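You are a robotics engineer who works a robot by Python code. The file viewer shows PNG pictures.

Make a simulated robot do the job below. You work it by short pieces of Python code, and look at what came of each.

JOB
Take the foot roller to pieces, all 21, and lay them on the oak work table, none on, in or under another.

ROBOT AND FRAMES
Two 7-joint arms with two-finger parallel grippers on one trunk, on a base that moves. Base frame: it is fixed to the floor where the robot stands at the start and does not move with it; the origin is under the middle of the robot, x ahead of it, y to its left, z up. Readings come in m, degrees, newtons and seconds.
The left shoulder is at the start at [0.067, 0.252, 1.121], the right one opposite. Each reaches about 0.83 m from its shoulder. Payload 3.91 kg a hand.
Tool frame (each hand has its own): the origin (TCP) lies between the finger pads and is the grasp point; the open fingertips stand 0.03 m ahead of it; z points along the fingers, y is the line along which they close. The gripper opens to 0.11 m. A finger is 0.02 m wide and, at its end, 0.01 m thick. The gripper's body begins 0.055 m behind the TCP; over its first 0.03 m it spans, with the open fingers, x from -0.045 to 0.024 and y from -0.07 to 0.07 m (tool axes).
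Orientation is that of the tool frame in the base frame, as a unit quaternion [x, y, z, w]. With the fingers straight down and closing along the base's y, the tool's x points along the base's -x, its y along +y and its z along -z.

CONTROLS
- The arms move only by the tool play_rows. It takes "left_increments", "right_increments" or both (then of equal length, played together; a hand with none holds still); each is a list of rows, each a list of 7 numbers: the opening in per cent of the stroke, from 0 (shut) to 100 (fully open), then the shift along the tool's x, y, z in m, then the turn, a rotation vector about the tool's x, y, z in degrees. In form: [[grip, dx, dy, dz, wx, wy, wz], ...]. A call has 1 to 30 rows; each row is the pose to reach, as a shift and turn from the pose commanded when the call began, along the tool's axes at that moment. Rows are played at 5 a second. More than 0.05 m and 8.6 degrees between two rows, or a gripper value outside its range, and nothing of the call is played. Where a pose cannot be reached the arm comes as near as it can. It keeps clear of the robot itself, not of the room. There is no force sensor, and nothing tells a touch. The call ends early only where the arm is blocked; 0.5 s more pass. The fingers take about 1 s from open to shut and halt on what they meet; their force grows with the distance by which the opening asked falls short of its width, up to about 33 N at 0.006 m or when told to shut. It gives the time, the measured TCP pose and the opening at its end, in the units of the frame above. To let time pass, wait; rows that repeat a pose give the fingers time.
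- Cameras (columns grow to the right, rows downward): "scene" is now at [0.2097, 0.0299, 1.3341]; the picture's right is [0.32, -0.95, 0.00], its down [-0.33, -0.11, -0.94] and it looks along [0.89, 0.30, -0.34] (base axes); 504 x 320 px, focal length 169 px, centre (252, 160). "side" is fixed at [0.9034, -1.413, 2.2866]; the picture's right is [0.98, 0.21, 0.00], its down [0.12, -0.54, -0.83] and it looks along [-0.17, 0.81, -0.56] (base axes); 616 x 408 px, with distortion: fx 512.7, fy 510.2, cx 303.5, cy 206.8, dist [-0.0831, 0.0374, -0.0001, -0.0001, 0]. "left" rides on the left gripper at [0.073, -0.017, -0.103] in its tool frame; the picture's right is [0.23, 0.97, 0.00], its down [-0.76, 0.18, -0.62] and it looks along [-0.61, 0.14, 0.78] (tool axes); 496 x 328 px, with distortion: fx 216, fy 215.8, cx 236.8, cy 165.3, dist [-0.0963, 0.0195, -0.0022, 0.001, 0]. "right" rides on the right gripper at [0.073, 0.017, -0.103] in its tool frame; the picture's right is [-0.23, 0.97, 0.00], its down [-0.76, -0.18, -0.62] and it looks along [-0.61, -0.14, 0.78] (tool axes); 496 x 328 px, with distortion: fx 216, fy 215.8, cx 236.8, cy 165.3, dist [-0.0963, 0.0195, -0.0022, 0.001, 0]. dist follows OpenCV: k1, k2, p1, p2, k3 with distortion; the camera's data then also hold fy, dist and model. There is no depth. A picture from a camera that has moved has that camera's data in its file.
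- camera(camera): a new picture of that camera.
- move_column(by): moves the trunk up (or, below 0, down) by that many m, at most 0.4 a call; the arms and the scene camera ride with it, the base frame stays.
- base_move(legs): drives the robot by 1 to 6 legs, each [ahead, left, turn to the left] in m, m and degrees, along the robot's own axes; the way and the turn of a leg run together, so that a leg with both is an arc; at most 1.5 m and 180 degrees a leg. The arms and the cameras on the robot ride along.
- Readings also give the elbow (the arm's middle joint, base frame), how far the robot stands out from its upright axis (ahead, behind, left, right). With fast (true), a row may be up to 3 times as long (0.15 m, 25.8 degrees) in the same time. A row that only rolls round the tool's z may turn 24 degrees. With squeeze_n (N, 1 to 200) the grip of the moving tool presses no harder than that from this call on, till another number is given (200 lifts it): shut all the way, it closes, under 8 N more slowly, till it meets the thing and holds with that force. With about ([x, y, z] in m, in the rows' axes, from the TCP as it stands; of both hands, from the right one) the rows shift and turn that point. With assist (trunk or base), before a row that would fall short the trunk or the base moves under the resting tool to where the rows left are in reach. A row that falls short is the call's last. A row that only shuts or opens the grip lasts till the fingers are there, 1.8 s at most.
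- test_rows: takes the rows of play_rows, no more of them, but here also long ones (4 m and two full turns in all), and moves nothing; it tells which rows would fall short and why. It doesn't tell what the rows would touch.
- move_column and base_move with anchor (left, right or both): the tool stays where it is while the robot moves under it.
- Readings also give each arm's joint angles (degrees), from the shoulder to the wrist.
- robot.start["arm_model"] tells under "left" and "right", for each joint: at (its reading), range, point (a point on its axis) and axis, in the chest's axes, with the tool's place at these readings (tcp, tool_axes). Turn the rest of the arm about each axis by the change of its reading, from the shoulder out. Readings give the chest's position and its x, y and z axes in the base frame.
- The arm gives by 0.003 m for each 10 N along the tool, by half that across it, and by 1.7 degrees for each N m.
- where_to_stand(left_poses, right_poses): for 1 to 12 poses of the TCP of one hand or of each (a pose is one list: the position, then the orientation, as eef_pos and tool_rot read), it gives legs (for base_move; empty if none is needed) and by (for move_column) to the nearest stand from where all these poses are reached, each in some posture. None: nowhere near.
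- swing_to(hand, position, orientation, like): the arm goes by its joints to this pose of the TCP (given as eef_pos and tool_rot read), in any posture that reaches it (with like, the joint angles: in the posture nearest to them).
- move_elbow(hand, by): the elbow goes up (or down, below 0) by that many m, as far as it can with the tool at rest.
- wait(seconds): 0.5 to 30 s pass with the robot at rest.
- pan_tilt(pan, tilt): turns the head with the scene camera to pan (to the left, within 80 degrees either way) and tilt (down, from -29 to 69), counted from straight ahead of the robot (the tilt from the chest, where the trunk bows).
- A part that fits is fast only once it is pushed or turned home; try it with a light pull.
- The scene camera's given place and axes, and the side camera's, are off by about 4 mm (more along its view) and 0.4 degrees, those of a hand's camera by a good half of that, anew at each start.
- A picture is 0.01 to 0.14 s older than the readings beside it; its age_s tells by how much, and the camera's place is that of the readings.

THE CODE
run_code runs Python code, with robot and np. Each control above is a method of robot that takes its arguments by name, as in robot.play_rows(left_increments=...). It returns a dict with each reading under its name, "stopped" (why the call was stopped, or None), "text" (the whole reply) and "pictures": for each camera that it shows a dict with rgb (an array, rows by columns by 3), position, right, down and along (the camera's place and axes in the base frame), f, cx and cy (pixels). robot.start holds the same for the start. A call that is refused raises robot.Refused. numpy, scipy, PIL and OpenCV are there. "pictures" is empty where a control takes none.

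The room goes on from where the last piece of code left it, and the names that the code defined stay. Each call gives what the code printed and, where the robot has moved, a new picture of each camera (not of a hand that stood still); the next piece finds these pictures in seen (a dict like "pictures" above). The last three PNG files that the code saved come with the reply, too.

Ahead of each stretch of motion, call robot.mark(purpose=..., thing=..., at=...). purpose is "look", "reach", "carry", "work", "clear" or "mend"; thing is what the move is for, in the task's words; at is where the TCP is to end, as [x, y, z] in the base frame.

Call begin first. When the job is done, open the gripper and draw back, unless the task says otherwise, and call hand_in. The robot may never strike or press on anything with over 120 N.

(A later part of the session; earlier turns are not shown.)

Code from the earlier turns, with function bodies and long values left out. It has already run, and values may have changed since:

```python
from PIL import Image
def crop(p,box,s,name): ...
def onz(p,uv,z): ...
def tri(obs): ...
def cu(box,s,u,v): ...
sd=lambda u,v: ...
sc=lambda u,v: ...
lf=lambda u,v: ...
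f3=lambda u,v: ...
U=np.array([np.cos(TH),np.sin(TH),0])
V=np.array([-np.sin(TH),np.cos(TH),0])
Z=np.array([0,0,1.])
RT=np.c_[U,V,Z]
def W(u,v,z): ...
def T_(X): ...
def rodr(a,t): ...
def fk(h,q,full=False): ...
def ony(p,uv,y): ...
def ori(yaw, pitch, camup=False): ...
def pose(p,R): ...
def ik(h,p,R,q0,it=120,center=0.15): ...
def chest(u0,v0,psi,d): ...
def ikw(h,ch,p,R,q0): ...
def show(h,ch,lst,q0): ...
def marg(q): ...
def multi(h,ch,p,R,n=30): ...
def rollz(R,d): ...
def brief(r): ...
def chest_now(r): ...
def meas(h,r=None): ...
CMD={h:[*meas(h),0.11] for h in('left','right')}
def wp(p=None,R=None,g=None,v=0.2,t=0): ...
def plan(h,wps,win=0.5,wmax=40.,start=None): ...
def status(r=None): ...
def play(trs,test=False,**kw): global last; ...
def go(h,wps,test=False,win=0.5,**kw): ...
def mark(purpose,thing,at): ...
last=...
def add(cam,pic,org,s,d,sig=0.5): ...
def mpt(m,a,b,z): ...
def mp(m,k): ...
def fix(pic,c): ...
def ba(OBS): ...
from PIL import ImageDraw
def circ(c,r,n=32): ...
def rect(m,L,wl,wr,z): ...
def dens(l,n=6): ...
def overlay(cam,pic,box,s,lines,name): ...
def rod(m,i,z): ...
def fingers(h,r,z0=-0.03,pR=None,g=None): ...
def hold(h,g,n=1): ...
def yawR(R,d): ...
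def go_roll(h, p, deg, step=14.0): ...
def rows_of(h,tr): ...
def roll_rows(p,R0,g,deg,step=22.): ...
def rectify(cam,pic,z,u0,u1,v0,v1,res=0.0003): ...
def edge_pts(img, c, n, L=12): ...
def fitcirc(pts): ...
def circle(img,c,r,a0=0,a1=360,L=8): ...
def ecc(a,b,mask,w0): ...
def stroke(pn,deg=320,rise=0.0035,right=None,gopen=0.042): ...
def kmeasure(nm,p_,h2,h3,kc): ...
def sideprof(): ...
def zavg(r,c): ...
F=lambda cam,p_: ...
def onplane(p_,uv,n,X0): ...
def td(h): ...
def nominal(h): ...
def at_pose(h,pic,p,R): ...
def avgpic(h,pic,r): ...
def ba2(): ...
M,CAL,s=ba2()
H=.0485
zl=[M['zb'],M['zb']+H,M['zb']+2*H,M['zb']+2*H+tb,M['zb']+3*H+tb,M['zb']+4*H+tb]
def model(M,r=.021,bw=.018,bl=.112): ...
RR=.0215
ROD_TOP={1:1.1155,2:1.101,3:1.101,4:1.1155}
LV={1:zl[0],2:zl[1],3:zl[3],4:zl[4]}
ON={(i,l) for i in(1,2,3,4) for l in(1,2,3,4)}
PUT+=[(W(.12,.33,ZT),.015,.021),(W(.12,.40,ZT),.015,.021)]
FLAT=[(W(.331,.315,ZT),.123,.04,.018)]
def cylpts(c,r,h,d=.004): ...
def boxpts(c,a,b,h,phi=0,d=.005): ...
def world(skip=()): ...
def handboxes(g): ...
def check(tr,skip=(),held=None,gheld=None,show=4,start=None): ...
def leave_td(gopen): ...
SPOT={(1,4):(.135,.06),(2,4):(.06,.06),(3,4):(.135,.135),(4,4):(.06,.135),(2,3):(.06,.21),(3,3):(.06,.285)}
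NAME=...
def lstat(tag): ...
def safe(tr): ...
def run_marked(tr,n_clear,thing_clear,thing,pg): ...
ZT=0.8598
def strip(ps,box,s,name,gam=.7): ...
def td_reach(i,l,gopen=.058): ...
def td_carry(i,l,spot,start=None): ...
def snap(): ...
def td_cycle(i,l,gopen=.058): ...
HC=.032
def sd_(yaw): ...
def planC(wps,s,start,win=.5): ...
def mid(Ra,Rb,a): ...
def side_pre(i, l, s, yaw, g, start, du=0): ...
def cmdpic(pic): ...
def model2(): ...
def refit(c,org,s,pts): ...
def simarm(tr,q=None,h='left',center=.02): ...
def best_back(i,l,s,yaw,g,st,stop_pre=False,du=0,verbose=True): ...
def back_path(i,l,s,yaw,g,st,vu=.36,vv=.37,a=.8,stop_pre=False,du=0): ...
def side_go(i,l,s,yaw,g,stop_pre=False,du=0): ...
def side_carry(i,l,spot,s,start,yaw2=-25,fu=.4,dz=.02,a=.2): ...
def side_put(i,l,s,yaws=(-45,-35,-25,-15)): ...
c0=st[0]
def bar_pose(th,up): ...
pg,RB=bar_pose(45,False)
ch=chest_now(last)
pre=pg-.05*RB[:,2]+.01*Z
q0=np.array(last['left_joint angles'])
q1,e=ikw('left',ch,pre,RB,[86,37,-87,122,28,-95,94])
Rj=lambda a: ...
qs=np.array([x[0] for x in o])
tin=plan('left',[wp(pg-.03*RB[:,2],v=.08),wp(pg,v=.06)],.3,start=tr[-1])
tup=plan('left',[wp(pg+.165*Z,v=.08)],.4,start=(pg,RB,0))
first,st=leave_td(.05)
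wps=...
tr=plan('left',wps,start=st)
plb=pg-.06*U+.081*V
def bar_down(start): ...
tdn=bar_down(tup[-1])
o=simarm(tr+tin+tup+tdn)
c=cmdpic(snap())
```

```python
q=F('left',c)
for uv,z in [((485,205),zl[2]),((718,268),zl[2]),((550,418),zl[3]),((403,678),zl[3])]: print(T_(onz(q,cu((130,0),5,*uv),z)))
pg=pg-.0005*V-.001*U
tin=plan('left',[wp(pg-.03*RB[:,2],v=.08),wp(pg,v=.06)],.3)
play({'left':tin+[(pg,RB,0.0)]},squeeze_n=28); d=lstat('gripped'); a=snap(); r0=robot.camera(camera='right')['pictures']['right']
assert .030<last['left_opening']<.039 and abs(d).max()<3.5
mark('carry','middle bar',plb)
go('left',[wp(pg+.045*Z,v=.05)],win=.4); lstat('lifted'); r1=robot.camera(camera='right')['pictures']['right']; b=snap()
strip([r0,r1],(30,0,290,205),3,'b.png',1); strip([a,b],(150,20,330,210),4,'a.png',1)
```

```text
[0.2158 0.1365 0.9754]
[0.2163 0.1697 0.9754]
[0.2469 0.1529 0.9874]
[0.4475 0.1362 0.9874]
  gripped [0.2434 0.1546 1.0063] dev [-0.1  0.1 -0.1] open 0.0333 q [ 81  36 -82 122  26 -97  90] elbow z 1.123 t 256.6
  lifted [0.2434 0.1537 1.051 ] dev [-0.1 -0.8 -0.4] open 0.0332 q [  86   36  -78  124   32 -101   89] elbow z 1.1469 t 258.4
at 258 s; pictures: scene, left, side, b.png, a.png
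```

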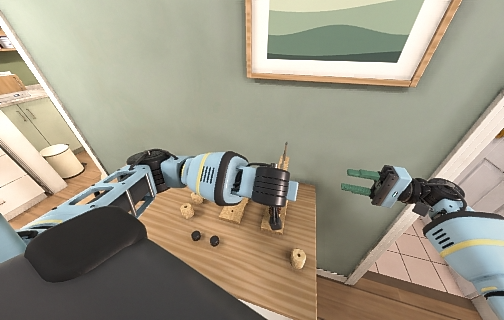

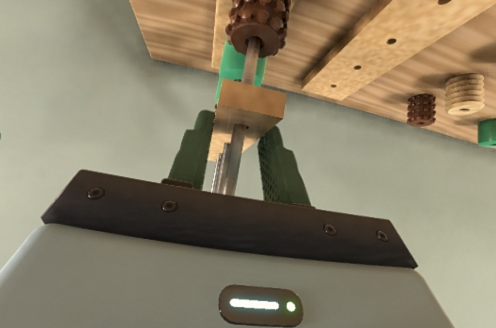

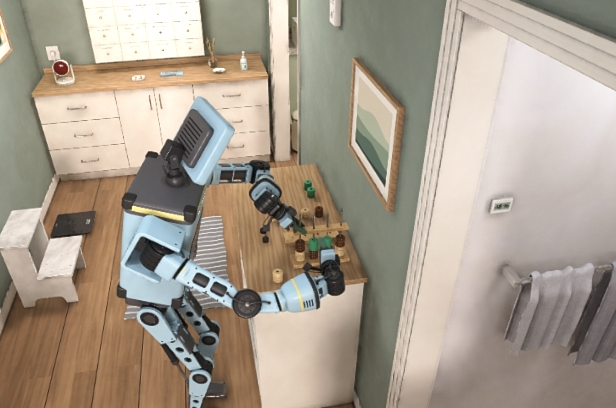

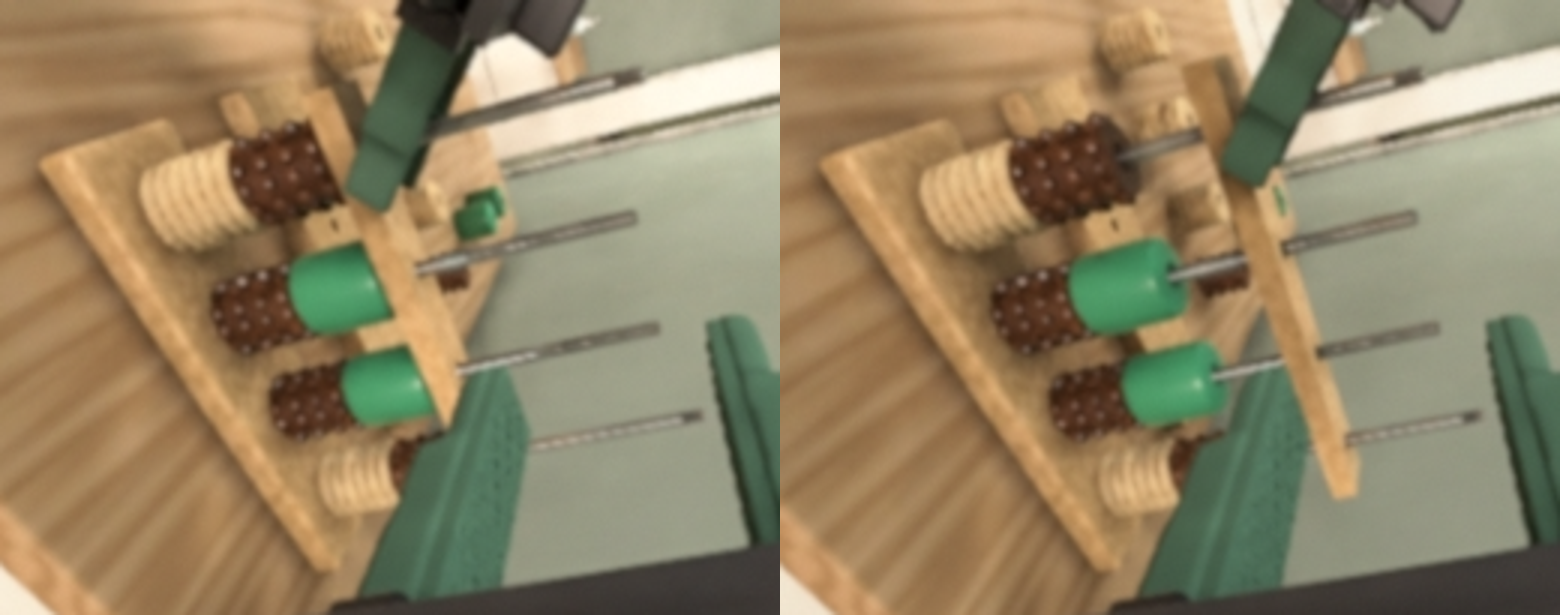

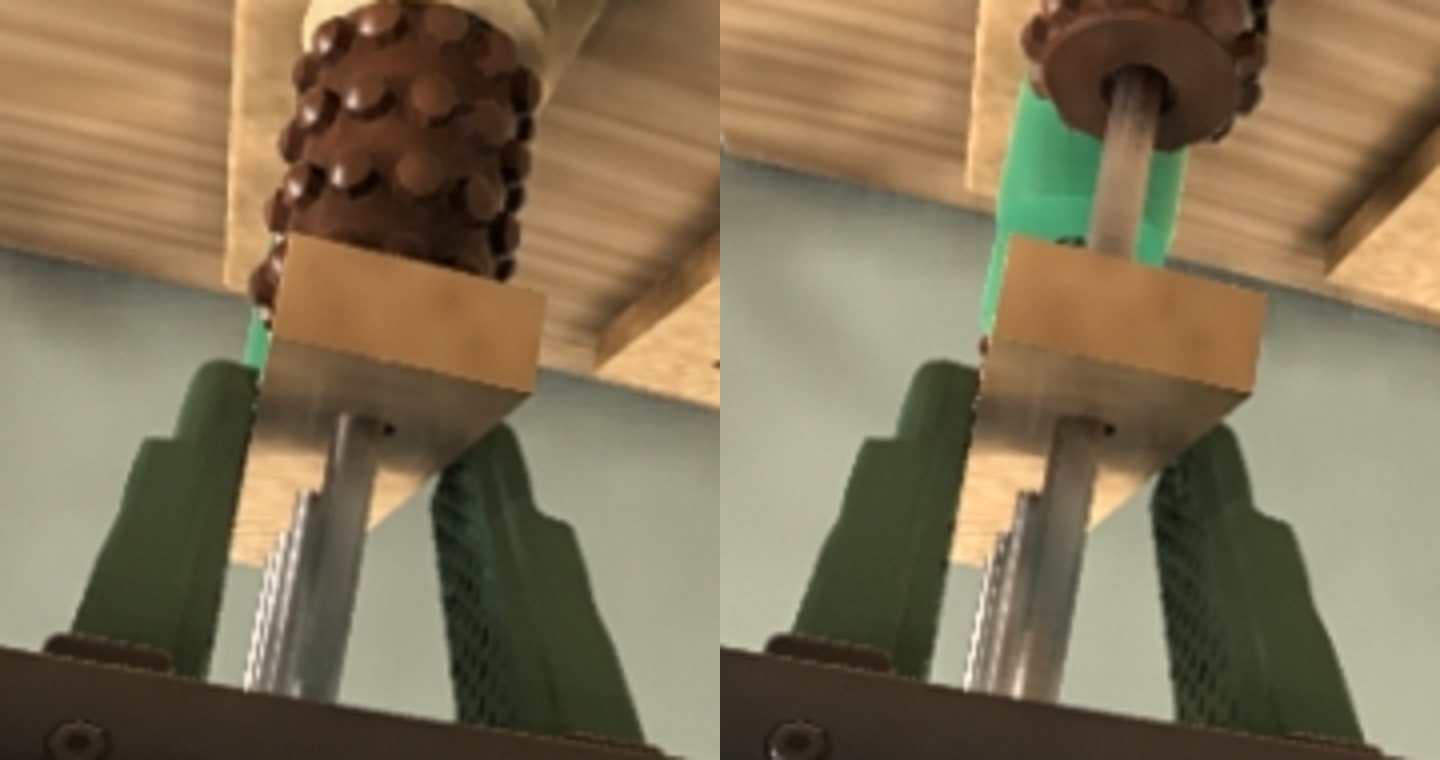

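```python
go('left',[wp(pg+.06*Z-.0007*V,v=.07),wp(pg+.162*Z-.0007*V,v=.08)],win=.4); d=lstat('clear'); b=snap(); r1=robot.camera(camera='right')['pictures']['right']
strip([r0,r1],(30,0,330,205),3,'b.png',1); strip([a,b],(150,20,330,210),4,'a.png',1)
```

```text
clear [0.2431 0.154  1.1692] dev [-0.4  0.2  0.8] open 0.0332 q [ 105   36  -78  123   52 -104   89] elbow z 1.244 t 260.9
at 261 s; pictures: scene, left, side, b.png, a.png
```

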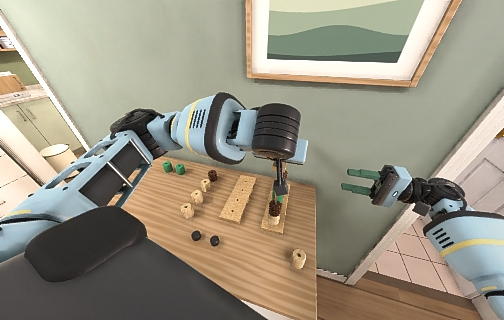

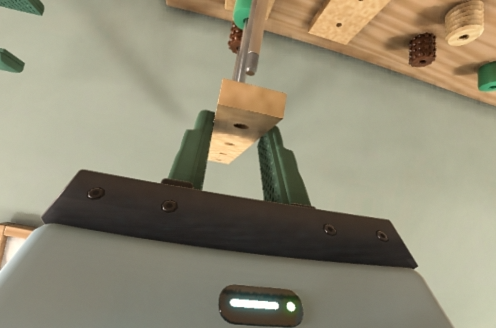

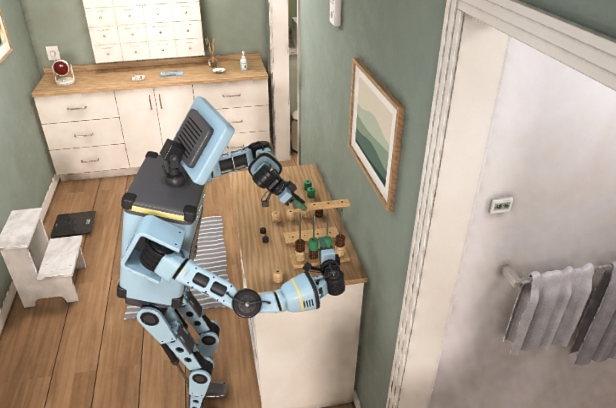

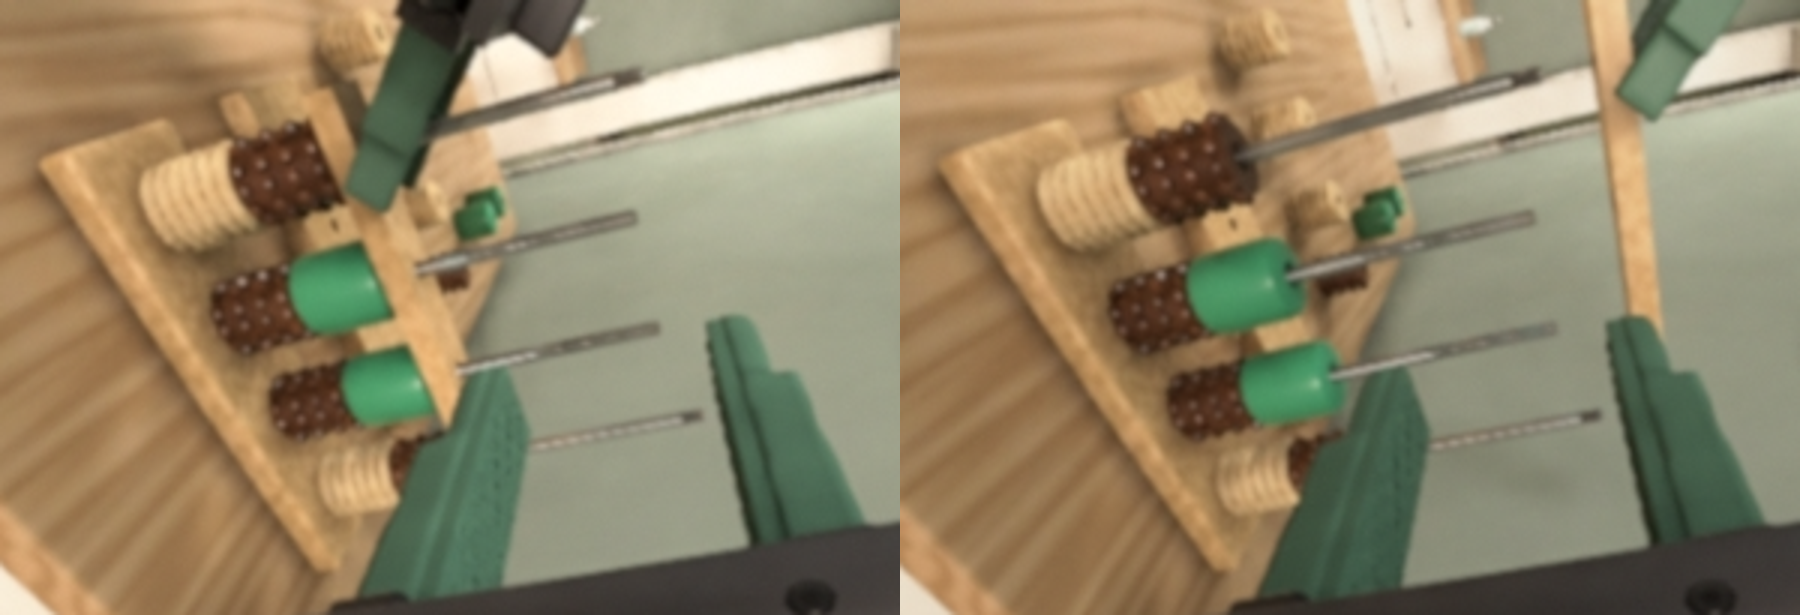

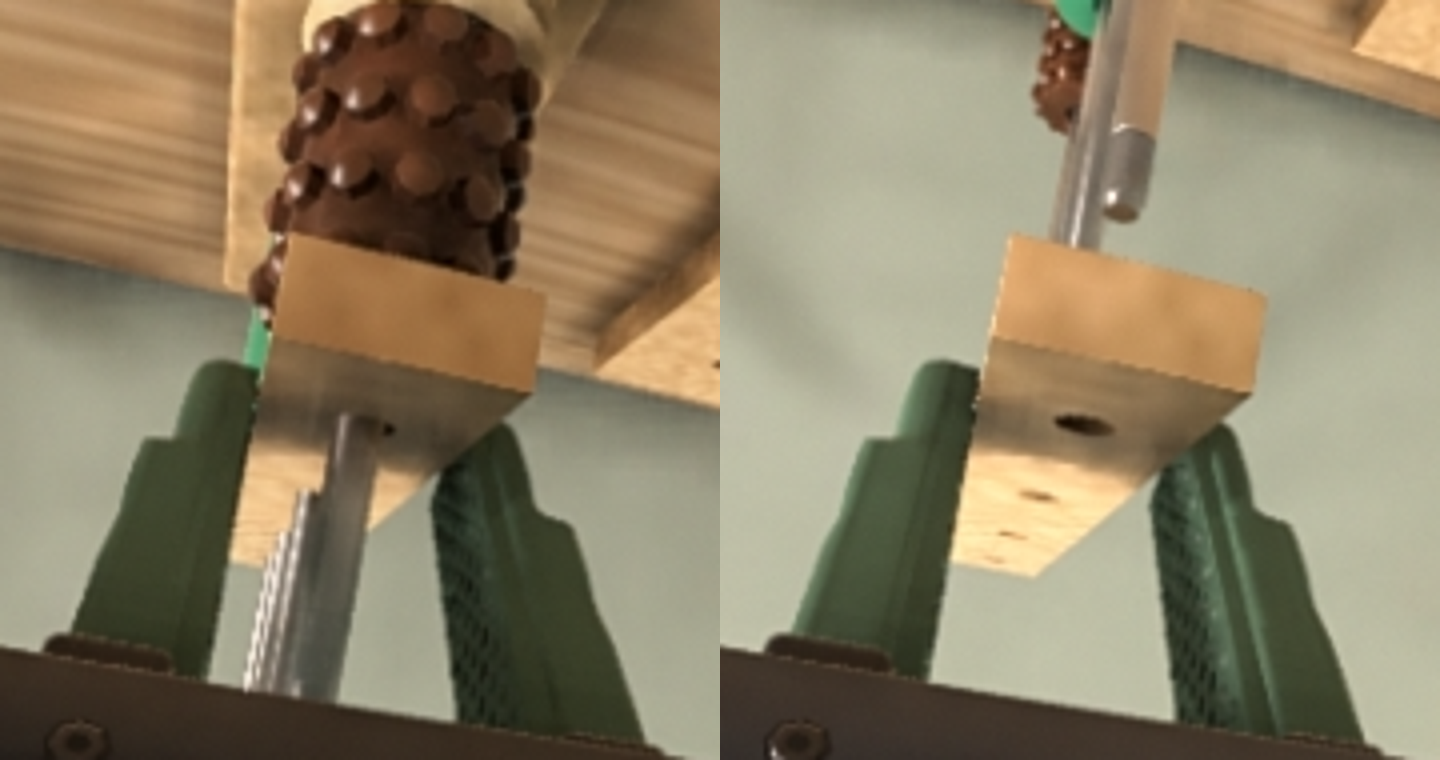

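```python
BAR_ON=False; plb=plb-.001*V
tdn=bar_down(tuple(CMD['left'])); check(tdn,gheld=.044); safe(tdn)
play({'left':tdn}); lstat('set down')
FLAT.append((W(.2725,.2345,ZT),.116,.017,.012))
```

```text
clearance mm: [('tip-1', 'table', 2.0), ('tip1', 'table', 2.0), ('tip1', 'flat0', 7.5), ('tip-1', 'base', 8.6)]  rows 16
rows 16 | every row is in reach
  set down [0.1841 0.2341 0.893 ] dev [-0.4 -0.9  2.2] open 0.0332 q [  74   49 -100  129    8  -86  103] elbow z 1.1044 t 264.2
at 264 s; pictures: scene, left, side
```

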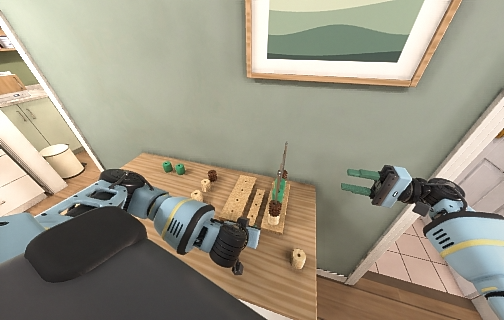

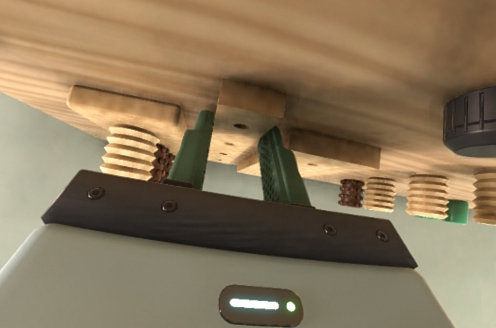

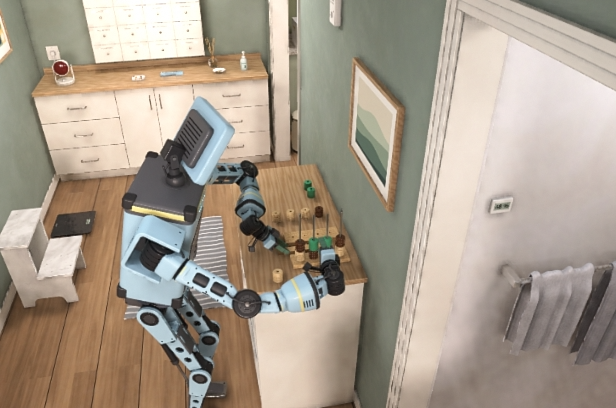

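```python
SPOT.update({(1,2):(.40,.405),(1,1):(.33,.405)})
def end_cycle(i,l,gopen,vias):
    thing='%s roller of rod %d, level %d'%(NAME[i,l],i,l); s=.012; R=RB
    first,st=leave_td(gopen); c0=st[0]+s*st[1][:,2]; C=rod(M,i,LV[l]+.03)-.0005*V-.0005*U
    tr=planC([wp(c0+.07*Z,v=.15)]+[wp(p,R,.06) for p in vias]+[wp(C-.05*R[:,2]+.005*Z,R,.06,v=.16),wp(C,v=.08)],s,st)
    assert check(tr,start=st)>.0015
    off=.03; spot=SPOT[i,l]; pl=W(*spot,ZT+off); ztop=ROD_TOP[i]+off+.04; R2=yawR(R,-15); g0=(tr[-1][0],R,0)
    tr2=planC([wp(np.r_[C[:2],ztop],v=.15),wp(W(.29,.25,ztop-.02),v=.2),wp(pl+.095*Z-.015*V,R2,v=.2),wp(pl+.025*Z,v=.15),wp(pl,v=.06)],s,g0)
    assert check(tr2,skip=['r%d%d'%(i,l)],held=(R.T@(C-off*Z-g0[0]),['rod1','base','r11']),gheld=.042,start=g0)>.002
    o=simarm(tr+tr2); qs=np.array([x[0] for x in o]); print(qs[-1].round(),o[-1][2],min(marg(q) for q in qs),qs[:,1].max(),max(x[1] for x in o)); safe(tr); safe(tr+tr2)
    mark('clear','the piece just set down',CMD['left'][0]); play({'left':first})
    mark('reach',thing,g0[0]); play({'left':tr+[g0]},squeeze_n=14); d=lstat('gripped'); a=snap(); strip([a],(150,20,330,210),5,'a.png')
    assert .038<last['left_opening']<.044 and abs(d).max()<3.5
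    mark('carry',thing,tr2[-1][0]); play({'left':tr2}); ON.discard((i,l)); PUT.append((W(*spot,ZT),RR,H)); d=lstat('set down'); b=snap()
    strip([a,b],(150,20,330,210),4,'a.png'); assert .038<last['left_opening']<.044 and abs(d).max()<4.5
end_cycle(1,2,.046,[W(.19,.17,1.0)])
```

```text
clearance mm: [('tip-1', 'table', 3.7), ('tip1', 'table', 3.7), ('tip-1', 'flat1', 5.5), ('tip1', 'flat1', 6.5)]  rows 12
  clearance mm: [('tip-1', 'table', 9.5), ('tip1', 'table', 9.5), ('tip1', 'r11', 11.6), ('tip-1', 'r11', 11.7)] off rod 0.7 rows 24
[ 75.  64. -85.  89.  44. -30.  47.] [0.0216 0.5949 1.1512] 8.218728234167799 67.795831934114 9.597815706260227e-07
rows 12 | every row is in reach
rows 36 | every row is in reach
  gripped [0.2387 0.1548 0.9665] dev [0.2 0.9 1.1] open 0.0415 q [ 83  36 -91 120  24 -92  97] elbow z 1.1265 t 269.0
  set down [0.3924 0.4068 0.9004] dev [ 0.6 -0.4  2.1] open 0.0415 q [ 73  64 -82  89  44 -31  46] elbow z 1.1479 t 274.0
at 274 s; pictures: scene, left, side, a.png
```

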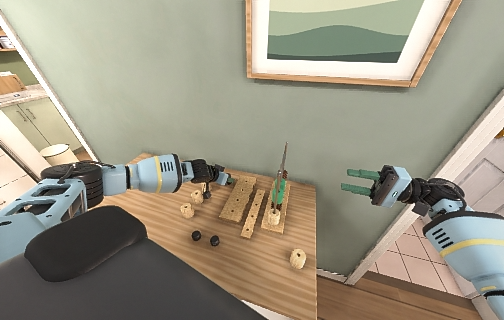

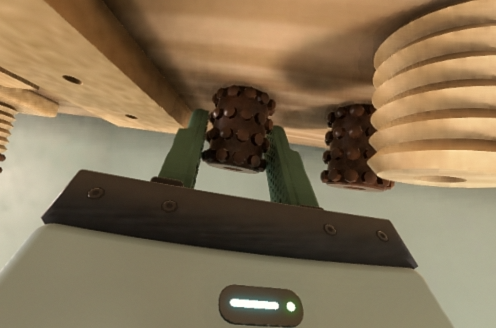

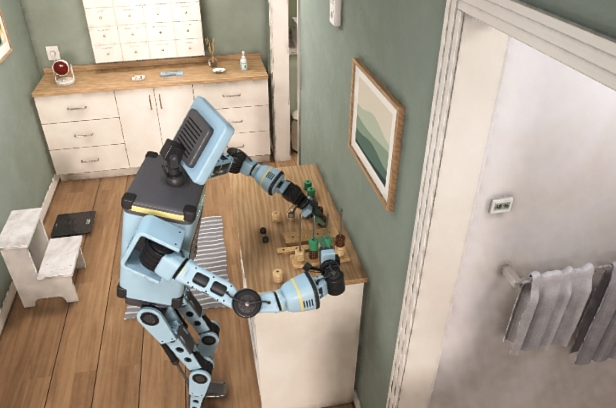

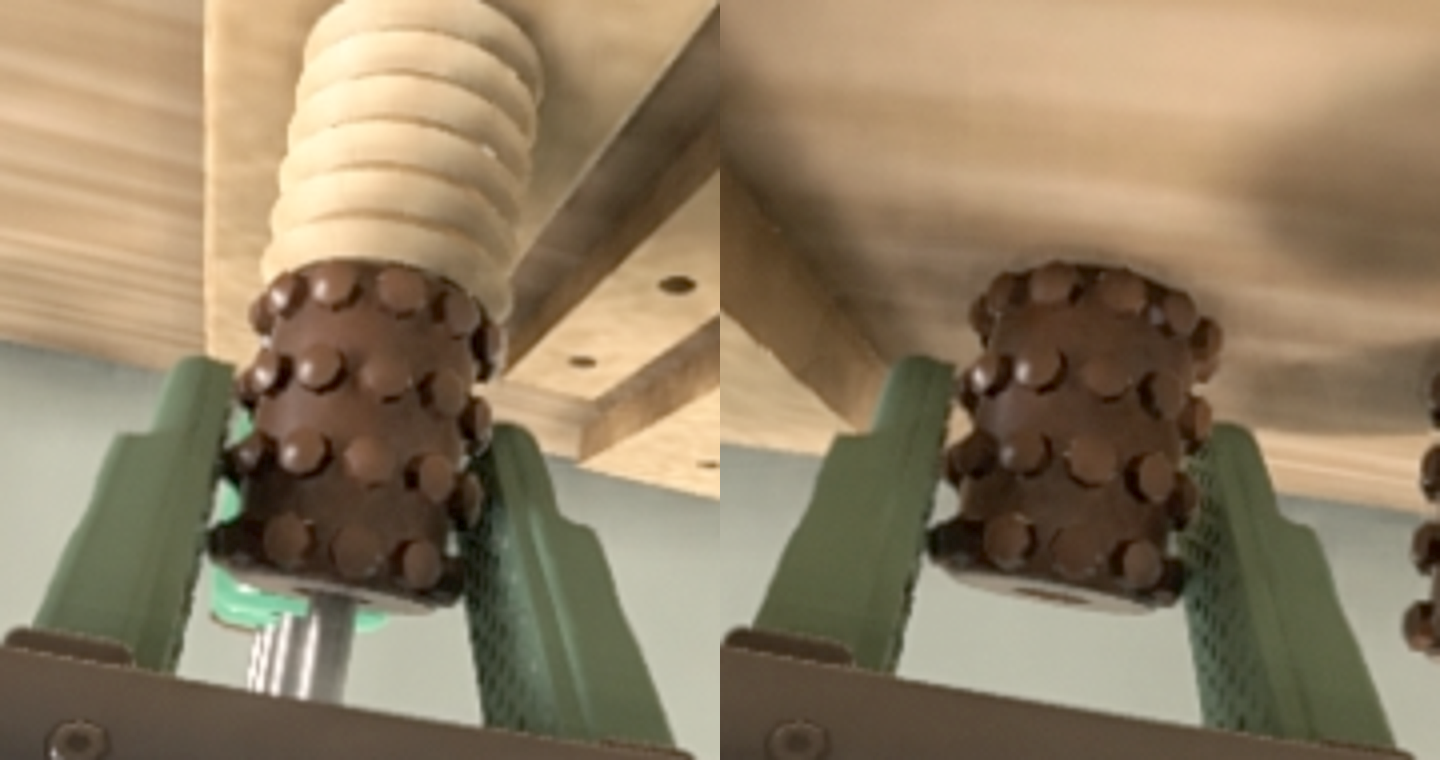

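```python
end_cycle(1,1,.054,[W(.27,.28,1.0),W(.19,.17,.985)])
```

```text
clearance mm: [('tip1', 'put9', 4.7), ('fin1', 'put9', 5.5), ('tip-1', 'put9', 5.6), ('fin-1', 'put9', 5.6)]  rows 18
  clearance mm: [('tip-1', 'table', 9.5), ('tip1', 'table', 9.5), ('tip1', 'base', 11.7), ('tip-1', 'base', 11.7)] off rod 0.7 rows 25
[ 65.  72. -79. 105.  31. -35.  59.] [-0.0218  0.6275  1.1558] 4.957967912732798 75.52679018681097 1.2617268470521702e-06
rows 18 | every row is in reach
rows 43 | every row is in reach
  gripped [0.2379 0.1555 0.9172] dev [-0.5  1.5  0.3] open 0.0412 q [ 73  35 -88 116  15 -90  94] elbow z 1.0837 t 279.9
  set down [0.3224 0.4081 0.8979] dev [ 0.6  0.9 -0.4] open 0.0412 q [ 71  72 -87 105  29 -34  63] elbow z 1.1643 t 285.2
at 285 s; pictures: scene, left, side, a.png
```

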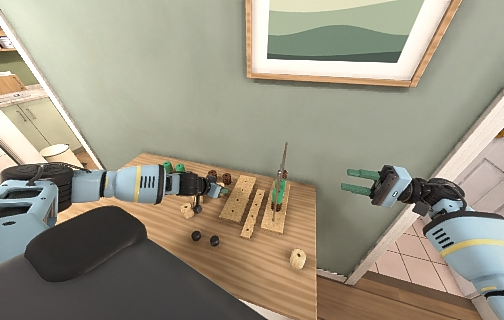

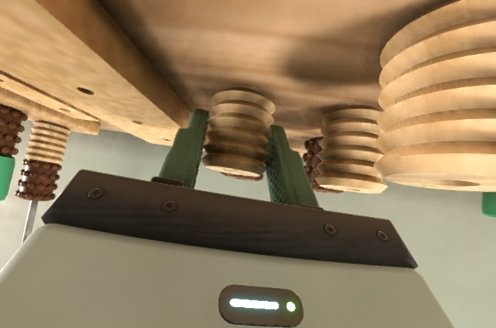

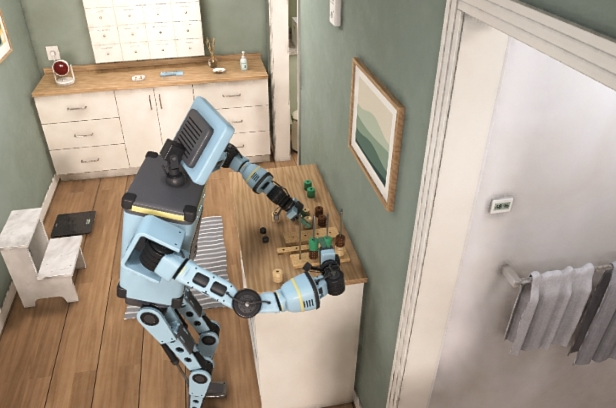

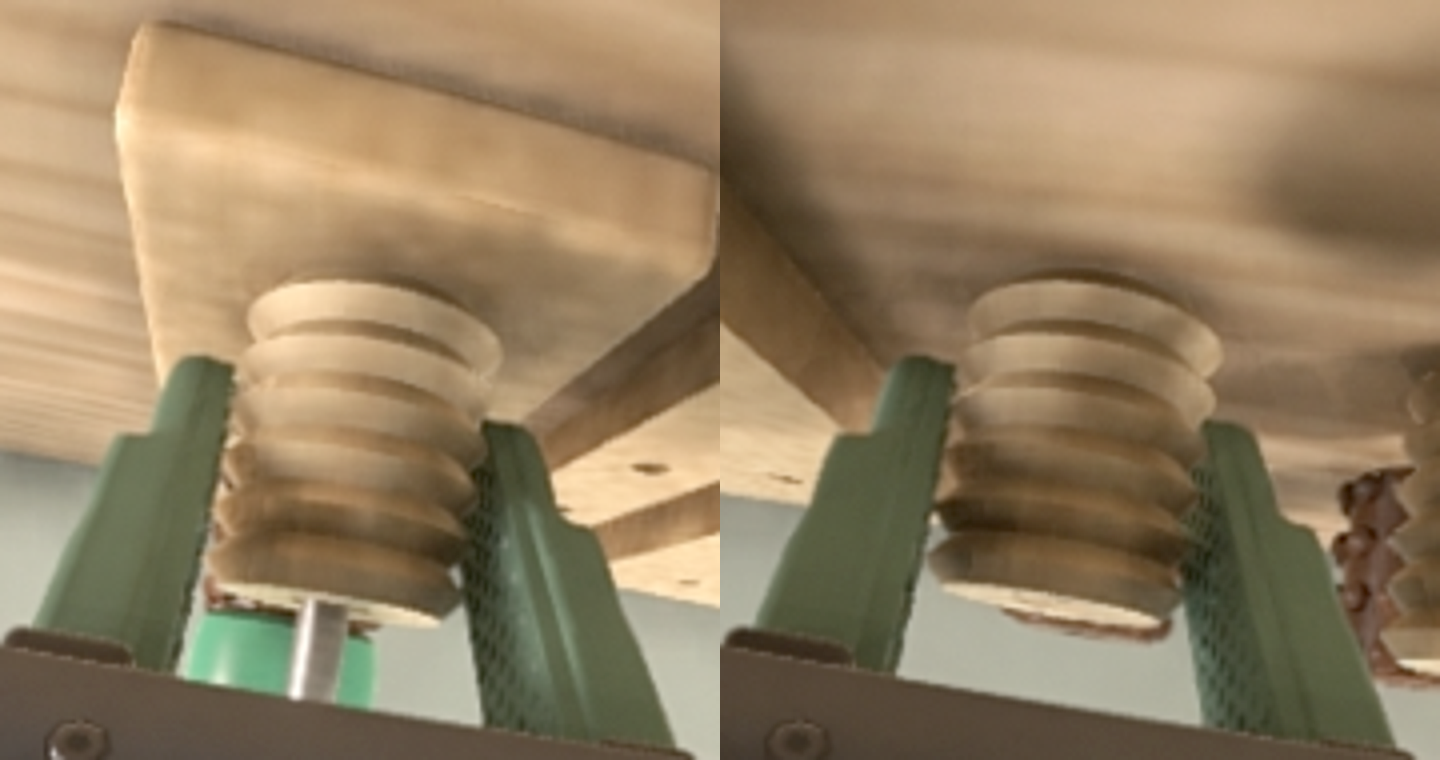

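```python
SPOT.update({(2,2):(.40,.585),(3,2):(.33,.585),(4,2):(.33,.66),(2,1):(.33,.735),(3,1):(.26,.585),(4,1):(.26,.66)})
SG=.0205; WG=.047
i,l=2,2; R=sd_(-90); C=rod(M,i,LV[l]+HC); pre=C-.05*R[:,2]
first,st=leave_td(WG); c0=st[0]+SG*st[1][:,2]; ch=chest_now(last)
q0=np.array(last['left_joint angles']); q1,e=ikw('left',ch,pre-SG*R[:,2],R,[62,45,-58,95,105,-50,125]); print(q1.round())
Rj=lambda a:ch[1]@fk('left',q0+a*(q1-q0))[1]
tr=planC([wp(c0+.085*Z,v=.15),wp(W(.33,.36,1.0),Rj(.3)),wp(W(.32,.29,1.01),Rj(.65)),wp(pre-.025*R[:,2],R),wp(pre,v=.1)],SG,st)
o=simarm(tr); qs=np.array([x[0] for x in o]); print(qs[-1].round(),o[-1][2],min(marg(q) for q in qs),qs[:,1].max(),max(x[1] for x in o))
assert check(tr,start=st)>.0015; tin=planC([wp(C,v=.05)],SG,tr[-1],.3); check(tin,start=tr[-1]); safe(tr+tin)
assert qs[:,1].max()<85
mark('clear','the roller just set down',CMD['left'][0]); play({'left':first})
mark('reach','green roller of rod 2, level 2',tin[-1][0]); play({'left':tr}); lstat('pre')
def gapview(i,l,name='a.png'):
    c=cmdpic(snap()); t=T_(rod(M,i,0)); u0,u1,v0,v1=t[0]-.035,t[0]+.09,t[1]-.035,t[1]+.035
    im=Image.fromarray(np.ascontiguousarray(np.rot90(rectify('left',c,LV[l]+H,u0,u1,v0,v1,.0001),1))).point(lambda x:255*(x/255)**.75); d=ImageDraw.Draw(im)
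    px=lambda u,v:((u1-u)/.0001,(v-v0)/.0001)
    for k in(i,i+1):
        tt=T_(rod(M,k,0)); x,y=px(*tt[:2])
        for r in(60,175,210): d.ellipse([x-r,y-r,x+r,y+r],outline=(255,0,255))
    im.save(name); crop(c,(110,20,380,210),4,'b.png'); return c
c=gapview(2,2)
```

```text
[ 52.  44. -34.  84. 110. -67. 113.]
[ 69.  53. -64.  84. 131. -53. 104.] [0.0491 0.5552 1.1168] 31.26231013686167 76.9694922945587 8.366932292455429e-07
  clearance mm: [('tip1', 'put10', 2.0), ('fin1', 'put10', 2.0), ('tip-1', 'put10', 2.1), ('fin-1', 'put10', 2.1)]  rows 25
  clearance mm: [('fin-1', 'r32', -0.4), ('tip-1', 'r32', 1.7), ('tip1', 'r22', 2.0), ('fin1', 'r22', 4.6)]  rows 7
rows 32 | every row is in reach
  pre [0.3041 0.2158 0.9903] dev [-0.5 -1.5 -0.6] open 0.0473 q [ 70  54 -67  84 132 -53 103] elbow z 1.1195 t 291.3
at 291 s; pictures: scene, left, side, a.png, b.png
```

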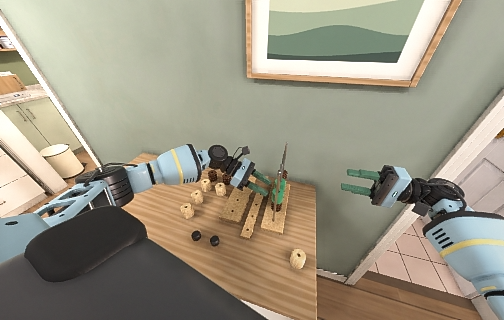

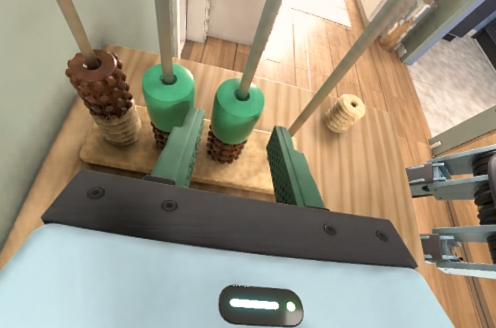

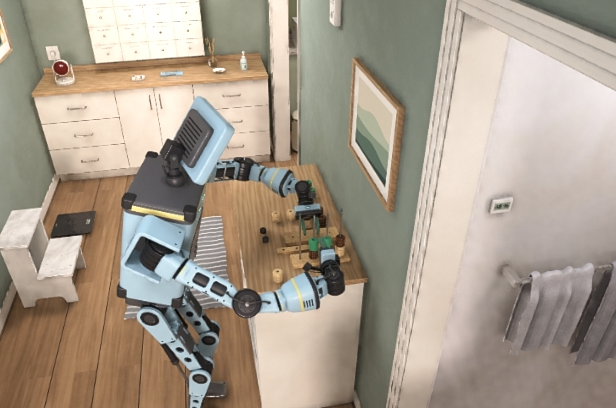

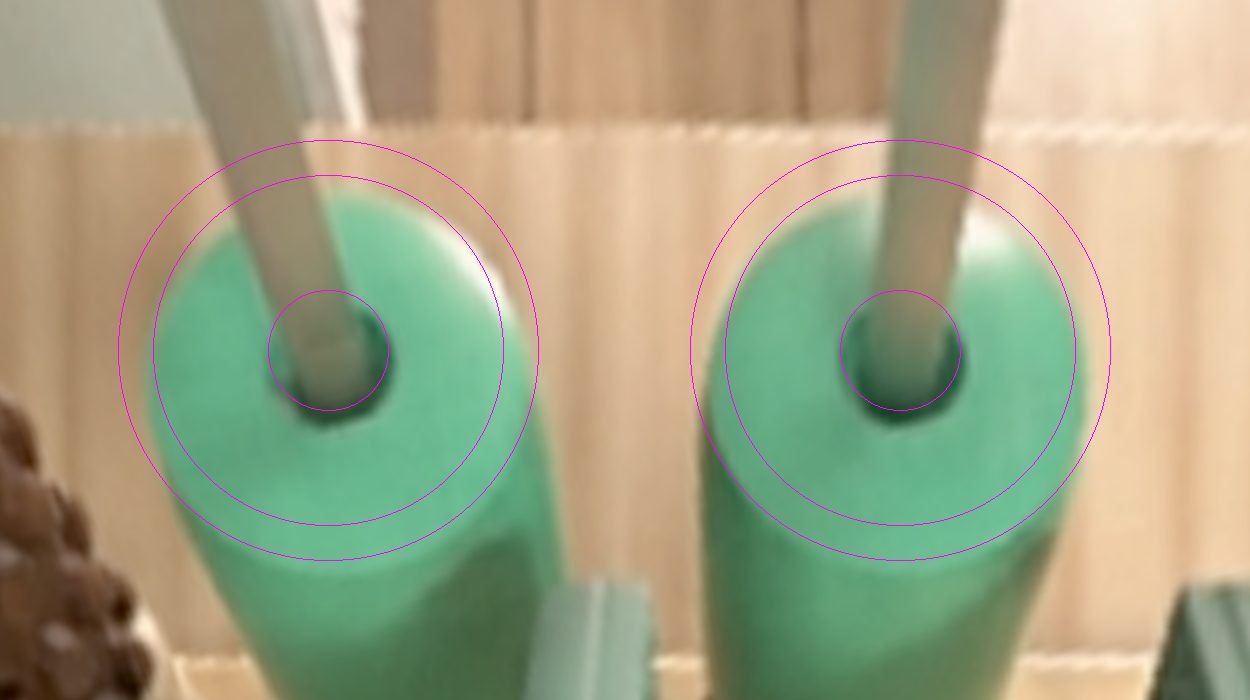

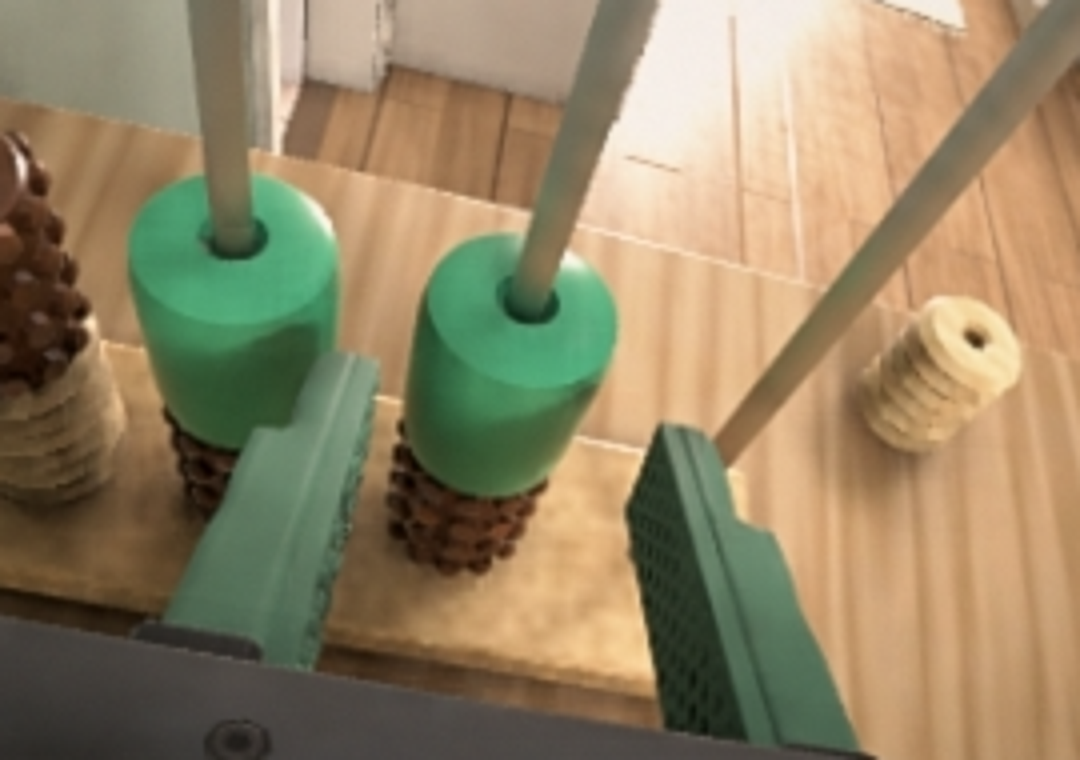

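```python
def gap_grip(i,l,du=0,dv=.001):
    R=CMD['left'][1]; C=rod(M,i,LV[l]+.035)+du*U+dv*V
    tin=planC([wp(C-.03*R[:,2],v=.07),wp(C,v=.05)],SG,tuple(CMD['left']),.3); check(tin)
    play({'left':tin+[(tin[-1][0],R,0.0)]},squeeze_n=14); d=lstat('gripped'); a=snap(); strip([a],(110,20,380,210),4,'b.png')
    assert .038<last['left_opening']<.044 and abs(d).max()<3.5
gap_grip(2,2,du=-.0002)
```

```text
clearance mm: [('fin-1', 'r32', 0.6), ('tip-1', 'r22', 1.8), ('tip1', 'r22', 2.2), ('tip-1', 'r32', 2.4)]  rows 6
  gripped [0.3044 0.173  0.9717] dev [-0.  -0.8  0.5] open 0.041 q [ 70  48 -68  83 129 -49 106] elbow z 1.1035 t 293.5
at 294 s; pictures: scene, left, side, b.png
```

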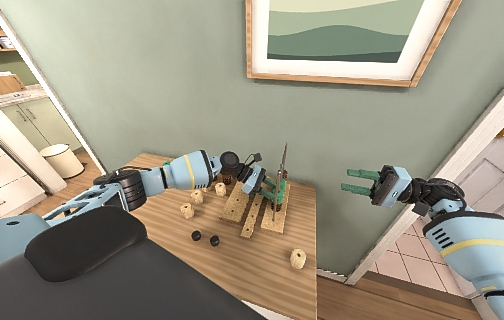

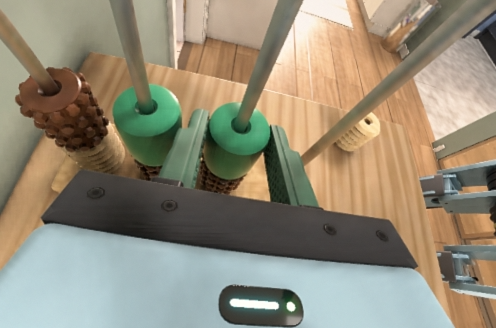

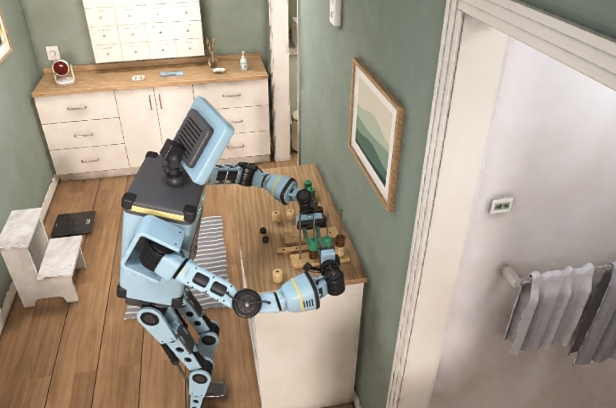

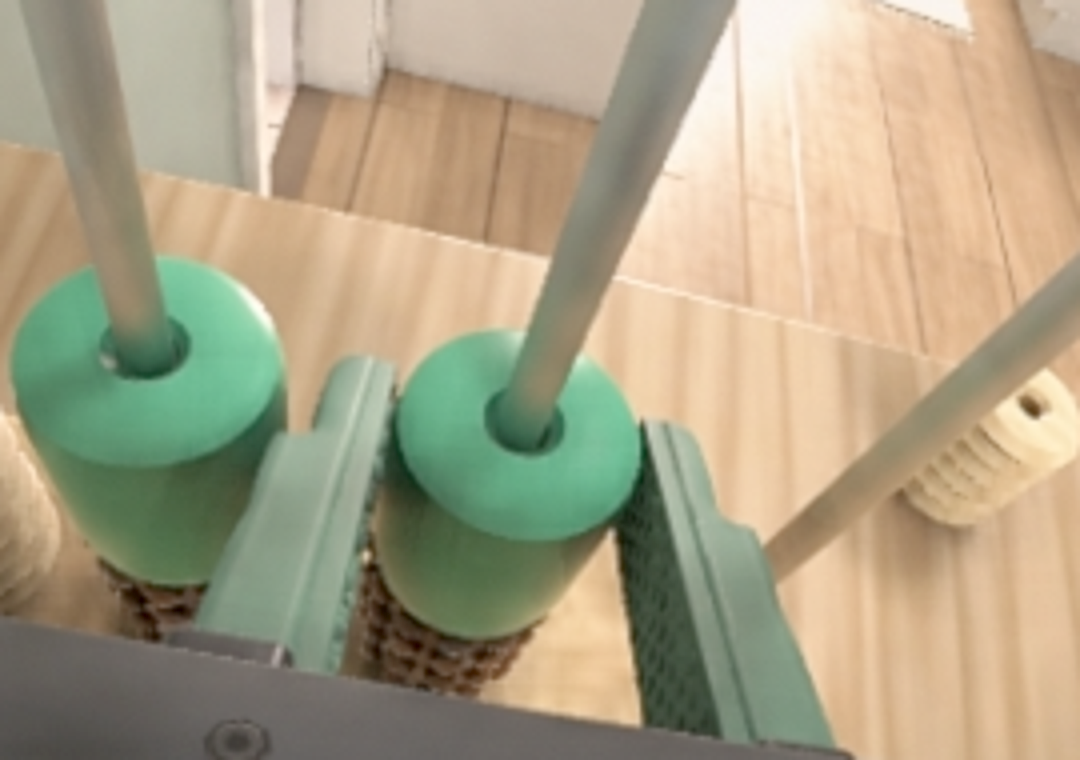

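```python
import inspect
print(SPOT)
print(ON, PUT)
print(status())
```

```text
{(1, 4): (0.135, 0.06), (2, 4): (0.06, 0.06), (3, 4): (0.4, 0.48), (4, 4): (0.33, 0.48), (2, 3): (0.19, 0.48), (3, 3): (0.26, 0.48), (4, 3): (0.4, 0.735), (1, 3): (0.4, 0.66), (1, 2): (0.4, 0.405), (2, 2): (0.4, 0.585), (3, 2): (0.33, 0.585), (4, 2): (0.33, 0.66), (1, 1): (0.33, 0.405), (2, 1): (0.33, 0.735), (3, 1): (0.26, 0.585), (4, 1): (0.26, 0.66)}
{(2, 1), (4, 1), (3, 1), (4, 2), (2, 2), (3, 2)} [(array([0.3611, 0.3587, 0.86  ]), 0.015, 0.021), (array([0.3339, 0.4232, 0.86  ]), 0.015, 0.021), (array([0.48  , 0.1158, 0.86  ]), 0.0215, 0.0485), (array([0.5607, 0.6058, 0.8598]), 0.0215, 0.0485), (array([0.4962, 0.5786, 0.8598]), 0.0215, 0.0485), (array([0.4317, 0.5513, 0.8598]), 0.0215, 0.0485), (array([0.3672, 0.5241, 0.8598]), 0.0215, 0.0485), (array([0.4615, 0.8407, 0.8598]), 0.0215, 0.0485), (array([0.4907, 0.7716, 0.8598]), 0.0215, 0.0485), (array([0.5899, 0.5367, 0.8598]), 0.0215, 0.0485), (array([0.5254, 0.5095, 0.8598]), 0.0215, 0.0485)]
left T [0.3044 0.173  0.9717] dev mm [-0.  -0.8  0.5] deg [ 0.2  0.2 -0.2] open 0.041 q [ 70  48 -68  83 129 -49 106] elbow [0.07 0.53 1.1 ]
right T [ 0.2899 -0.059   1.0935] dev mm [-0.1  1.  -0.5] deg [-0.2 -0.1 -0.1] open 0.0445 q [  71   15  -39   53  -51   82 -173] elbow [-0.02 -0.27  1.08]
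clock 293.5 stopped None chest z 1.238
None
at 294 s; pictures: none, as the robot has not moved
```

```python
side_put(2,2,SG)
```

```text
35.2 (-45, 0.7, 0.07) 73.0 [ 55.  56. -40.  30. 140. -63.  82.] [0.0129 0.5783 1.096 ]
  clearance mm: [('fin-1', 'put8', -4.0), ('fin-1', 'r32', 2.8), ('body', 'put8', 3.0), ('bump', 'put8', 3.7)] off rod 0.0 rows 25
  36.9 (-45, 0.3, 0.07) 75.0 [ 55.  57. -41.  30. 142. -62.  82.] [0.0131 0.5787 1.0969]
  clearance mm: [('fin-1', 'put8', -4.0), ('fin-1', 'r32', 2.8), ('body', 'put8', 3.0), ('bump', 'put8', 3.7)] off rod 0.0 rows 25
  37.1 (-45, 0.7, 0.02) 73.0 [ 55.  56. -41.  30. 141. -63.  82.] [0.013  0.5785 1.0965]
  clearance mm: [('fin-1', 'put8', -4.0), ('fin-1', 'r32', 2.7), ('body', 'put8', 3.0), ('bump', 'put8', 3.7)] off rod 0.9 rows 26
  37.9 (-45, 0.3, 0.02) 76.0 [ 55.  57. -43.  30. 143. -62.  82.] [0.0133 0.5792 1.0979]
  clearance mm: [('fin-1', 'put8', -4.0), ('fin-1', 'r32', 2.8), ('body', 'put8', 3.0), ('bump', 'put8', 3.7)] off rod 0.0 rows 25
  40.9 (-35, 0.7, 0.07) 77.0 [ 43.  64. -39.  51. 147. -42.  90.] [-0.0304  0.6116  1.1007]
  clearance mm: [('fin-1', 'put8', 2.0), ('fin-1', 'r32', 2.8), ('tip-1', 'r32', 4.4), ('body', 'put8', 11.9)] off rod 0.0 rows 25
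  43.6 (-35, 0.3, 0.07) 79.0 [ 43.  64. -40.  51. 149. -42.  89.] [-0.0298  0.6122  1.1026]
  clearance mm: [('fin-1', 'put8', 2.0), ('fin-1', 'r32', 2.8), ('tip-1', 'r32', 4.4), ('body', 'put8', 11.9)] off rod 0.0 rows 25
Traceback (most recent call last):
  File "code88", line 1, in <module>
    side_put(2,2,SG)
    ~~~~~~~~^^^^^^^^
  File "code76", line 18, in side_put
    else: raise RuntimeError('no clear path')
          ^^^^^^^^^^^^^^^^^^^^^^^^^^^^^^^^^^^
RuntimeError: no clear path
at 294 s; pictures: none, as the robot has not moved
```

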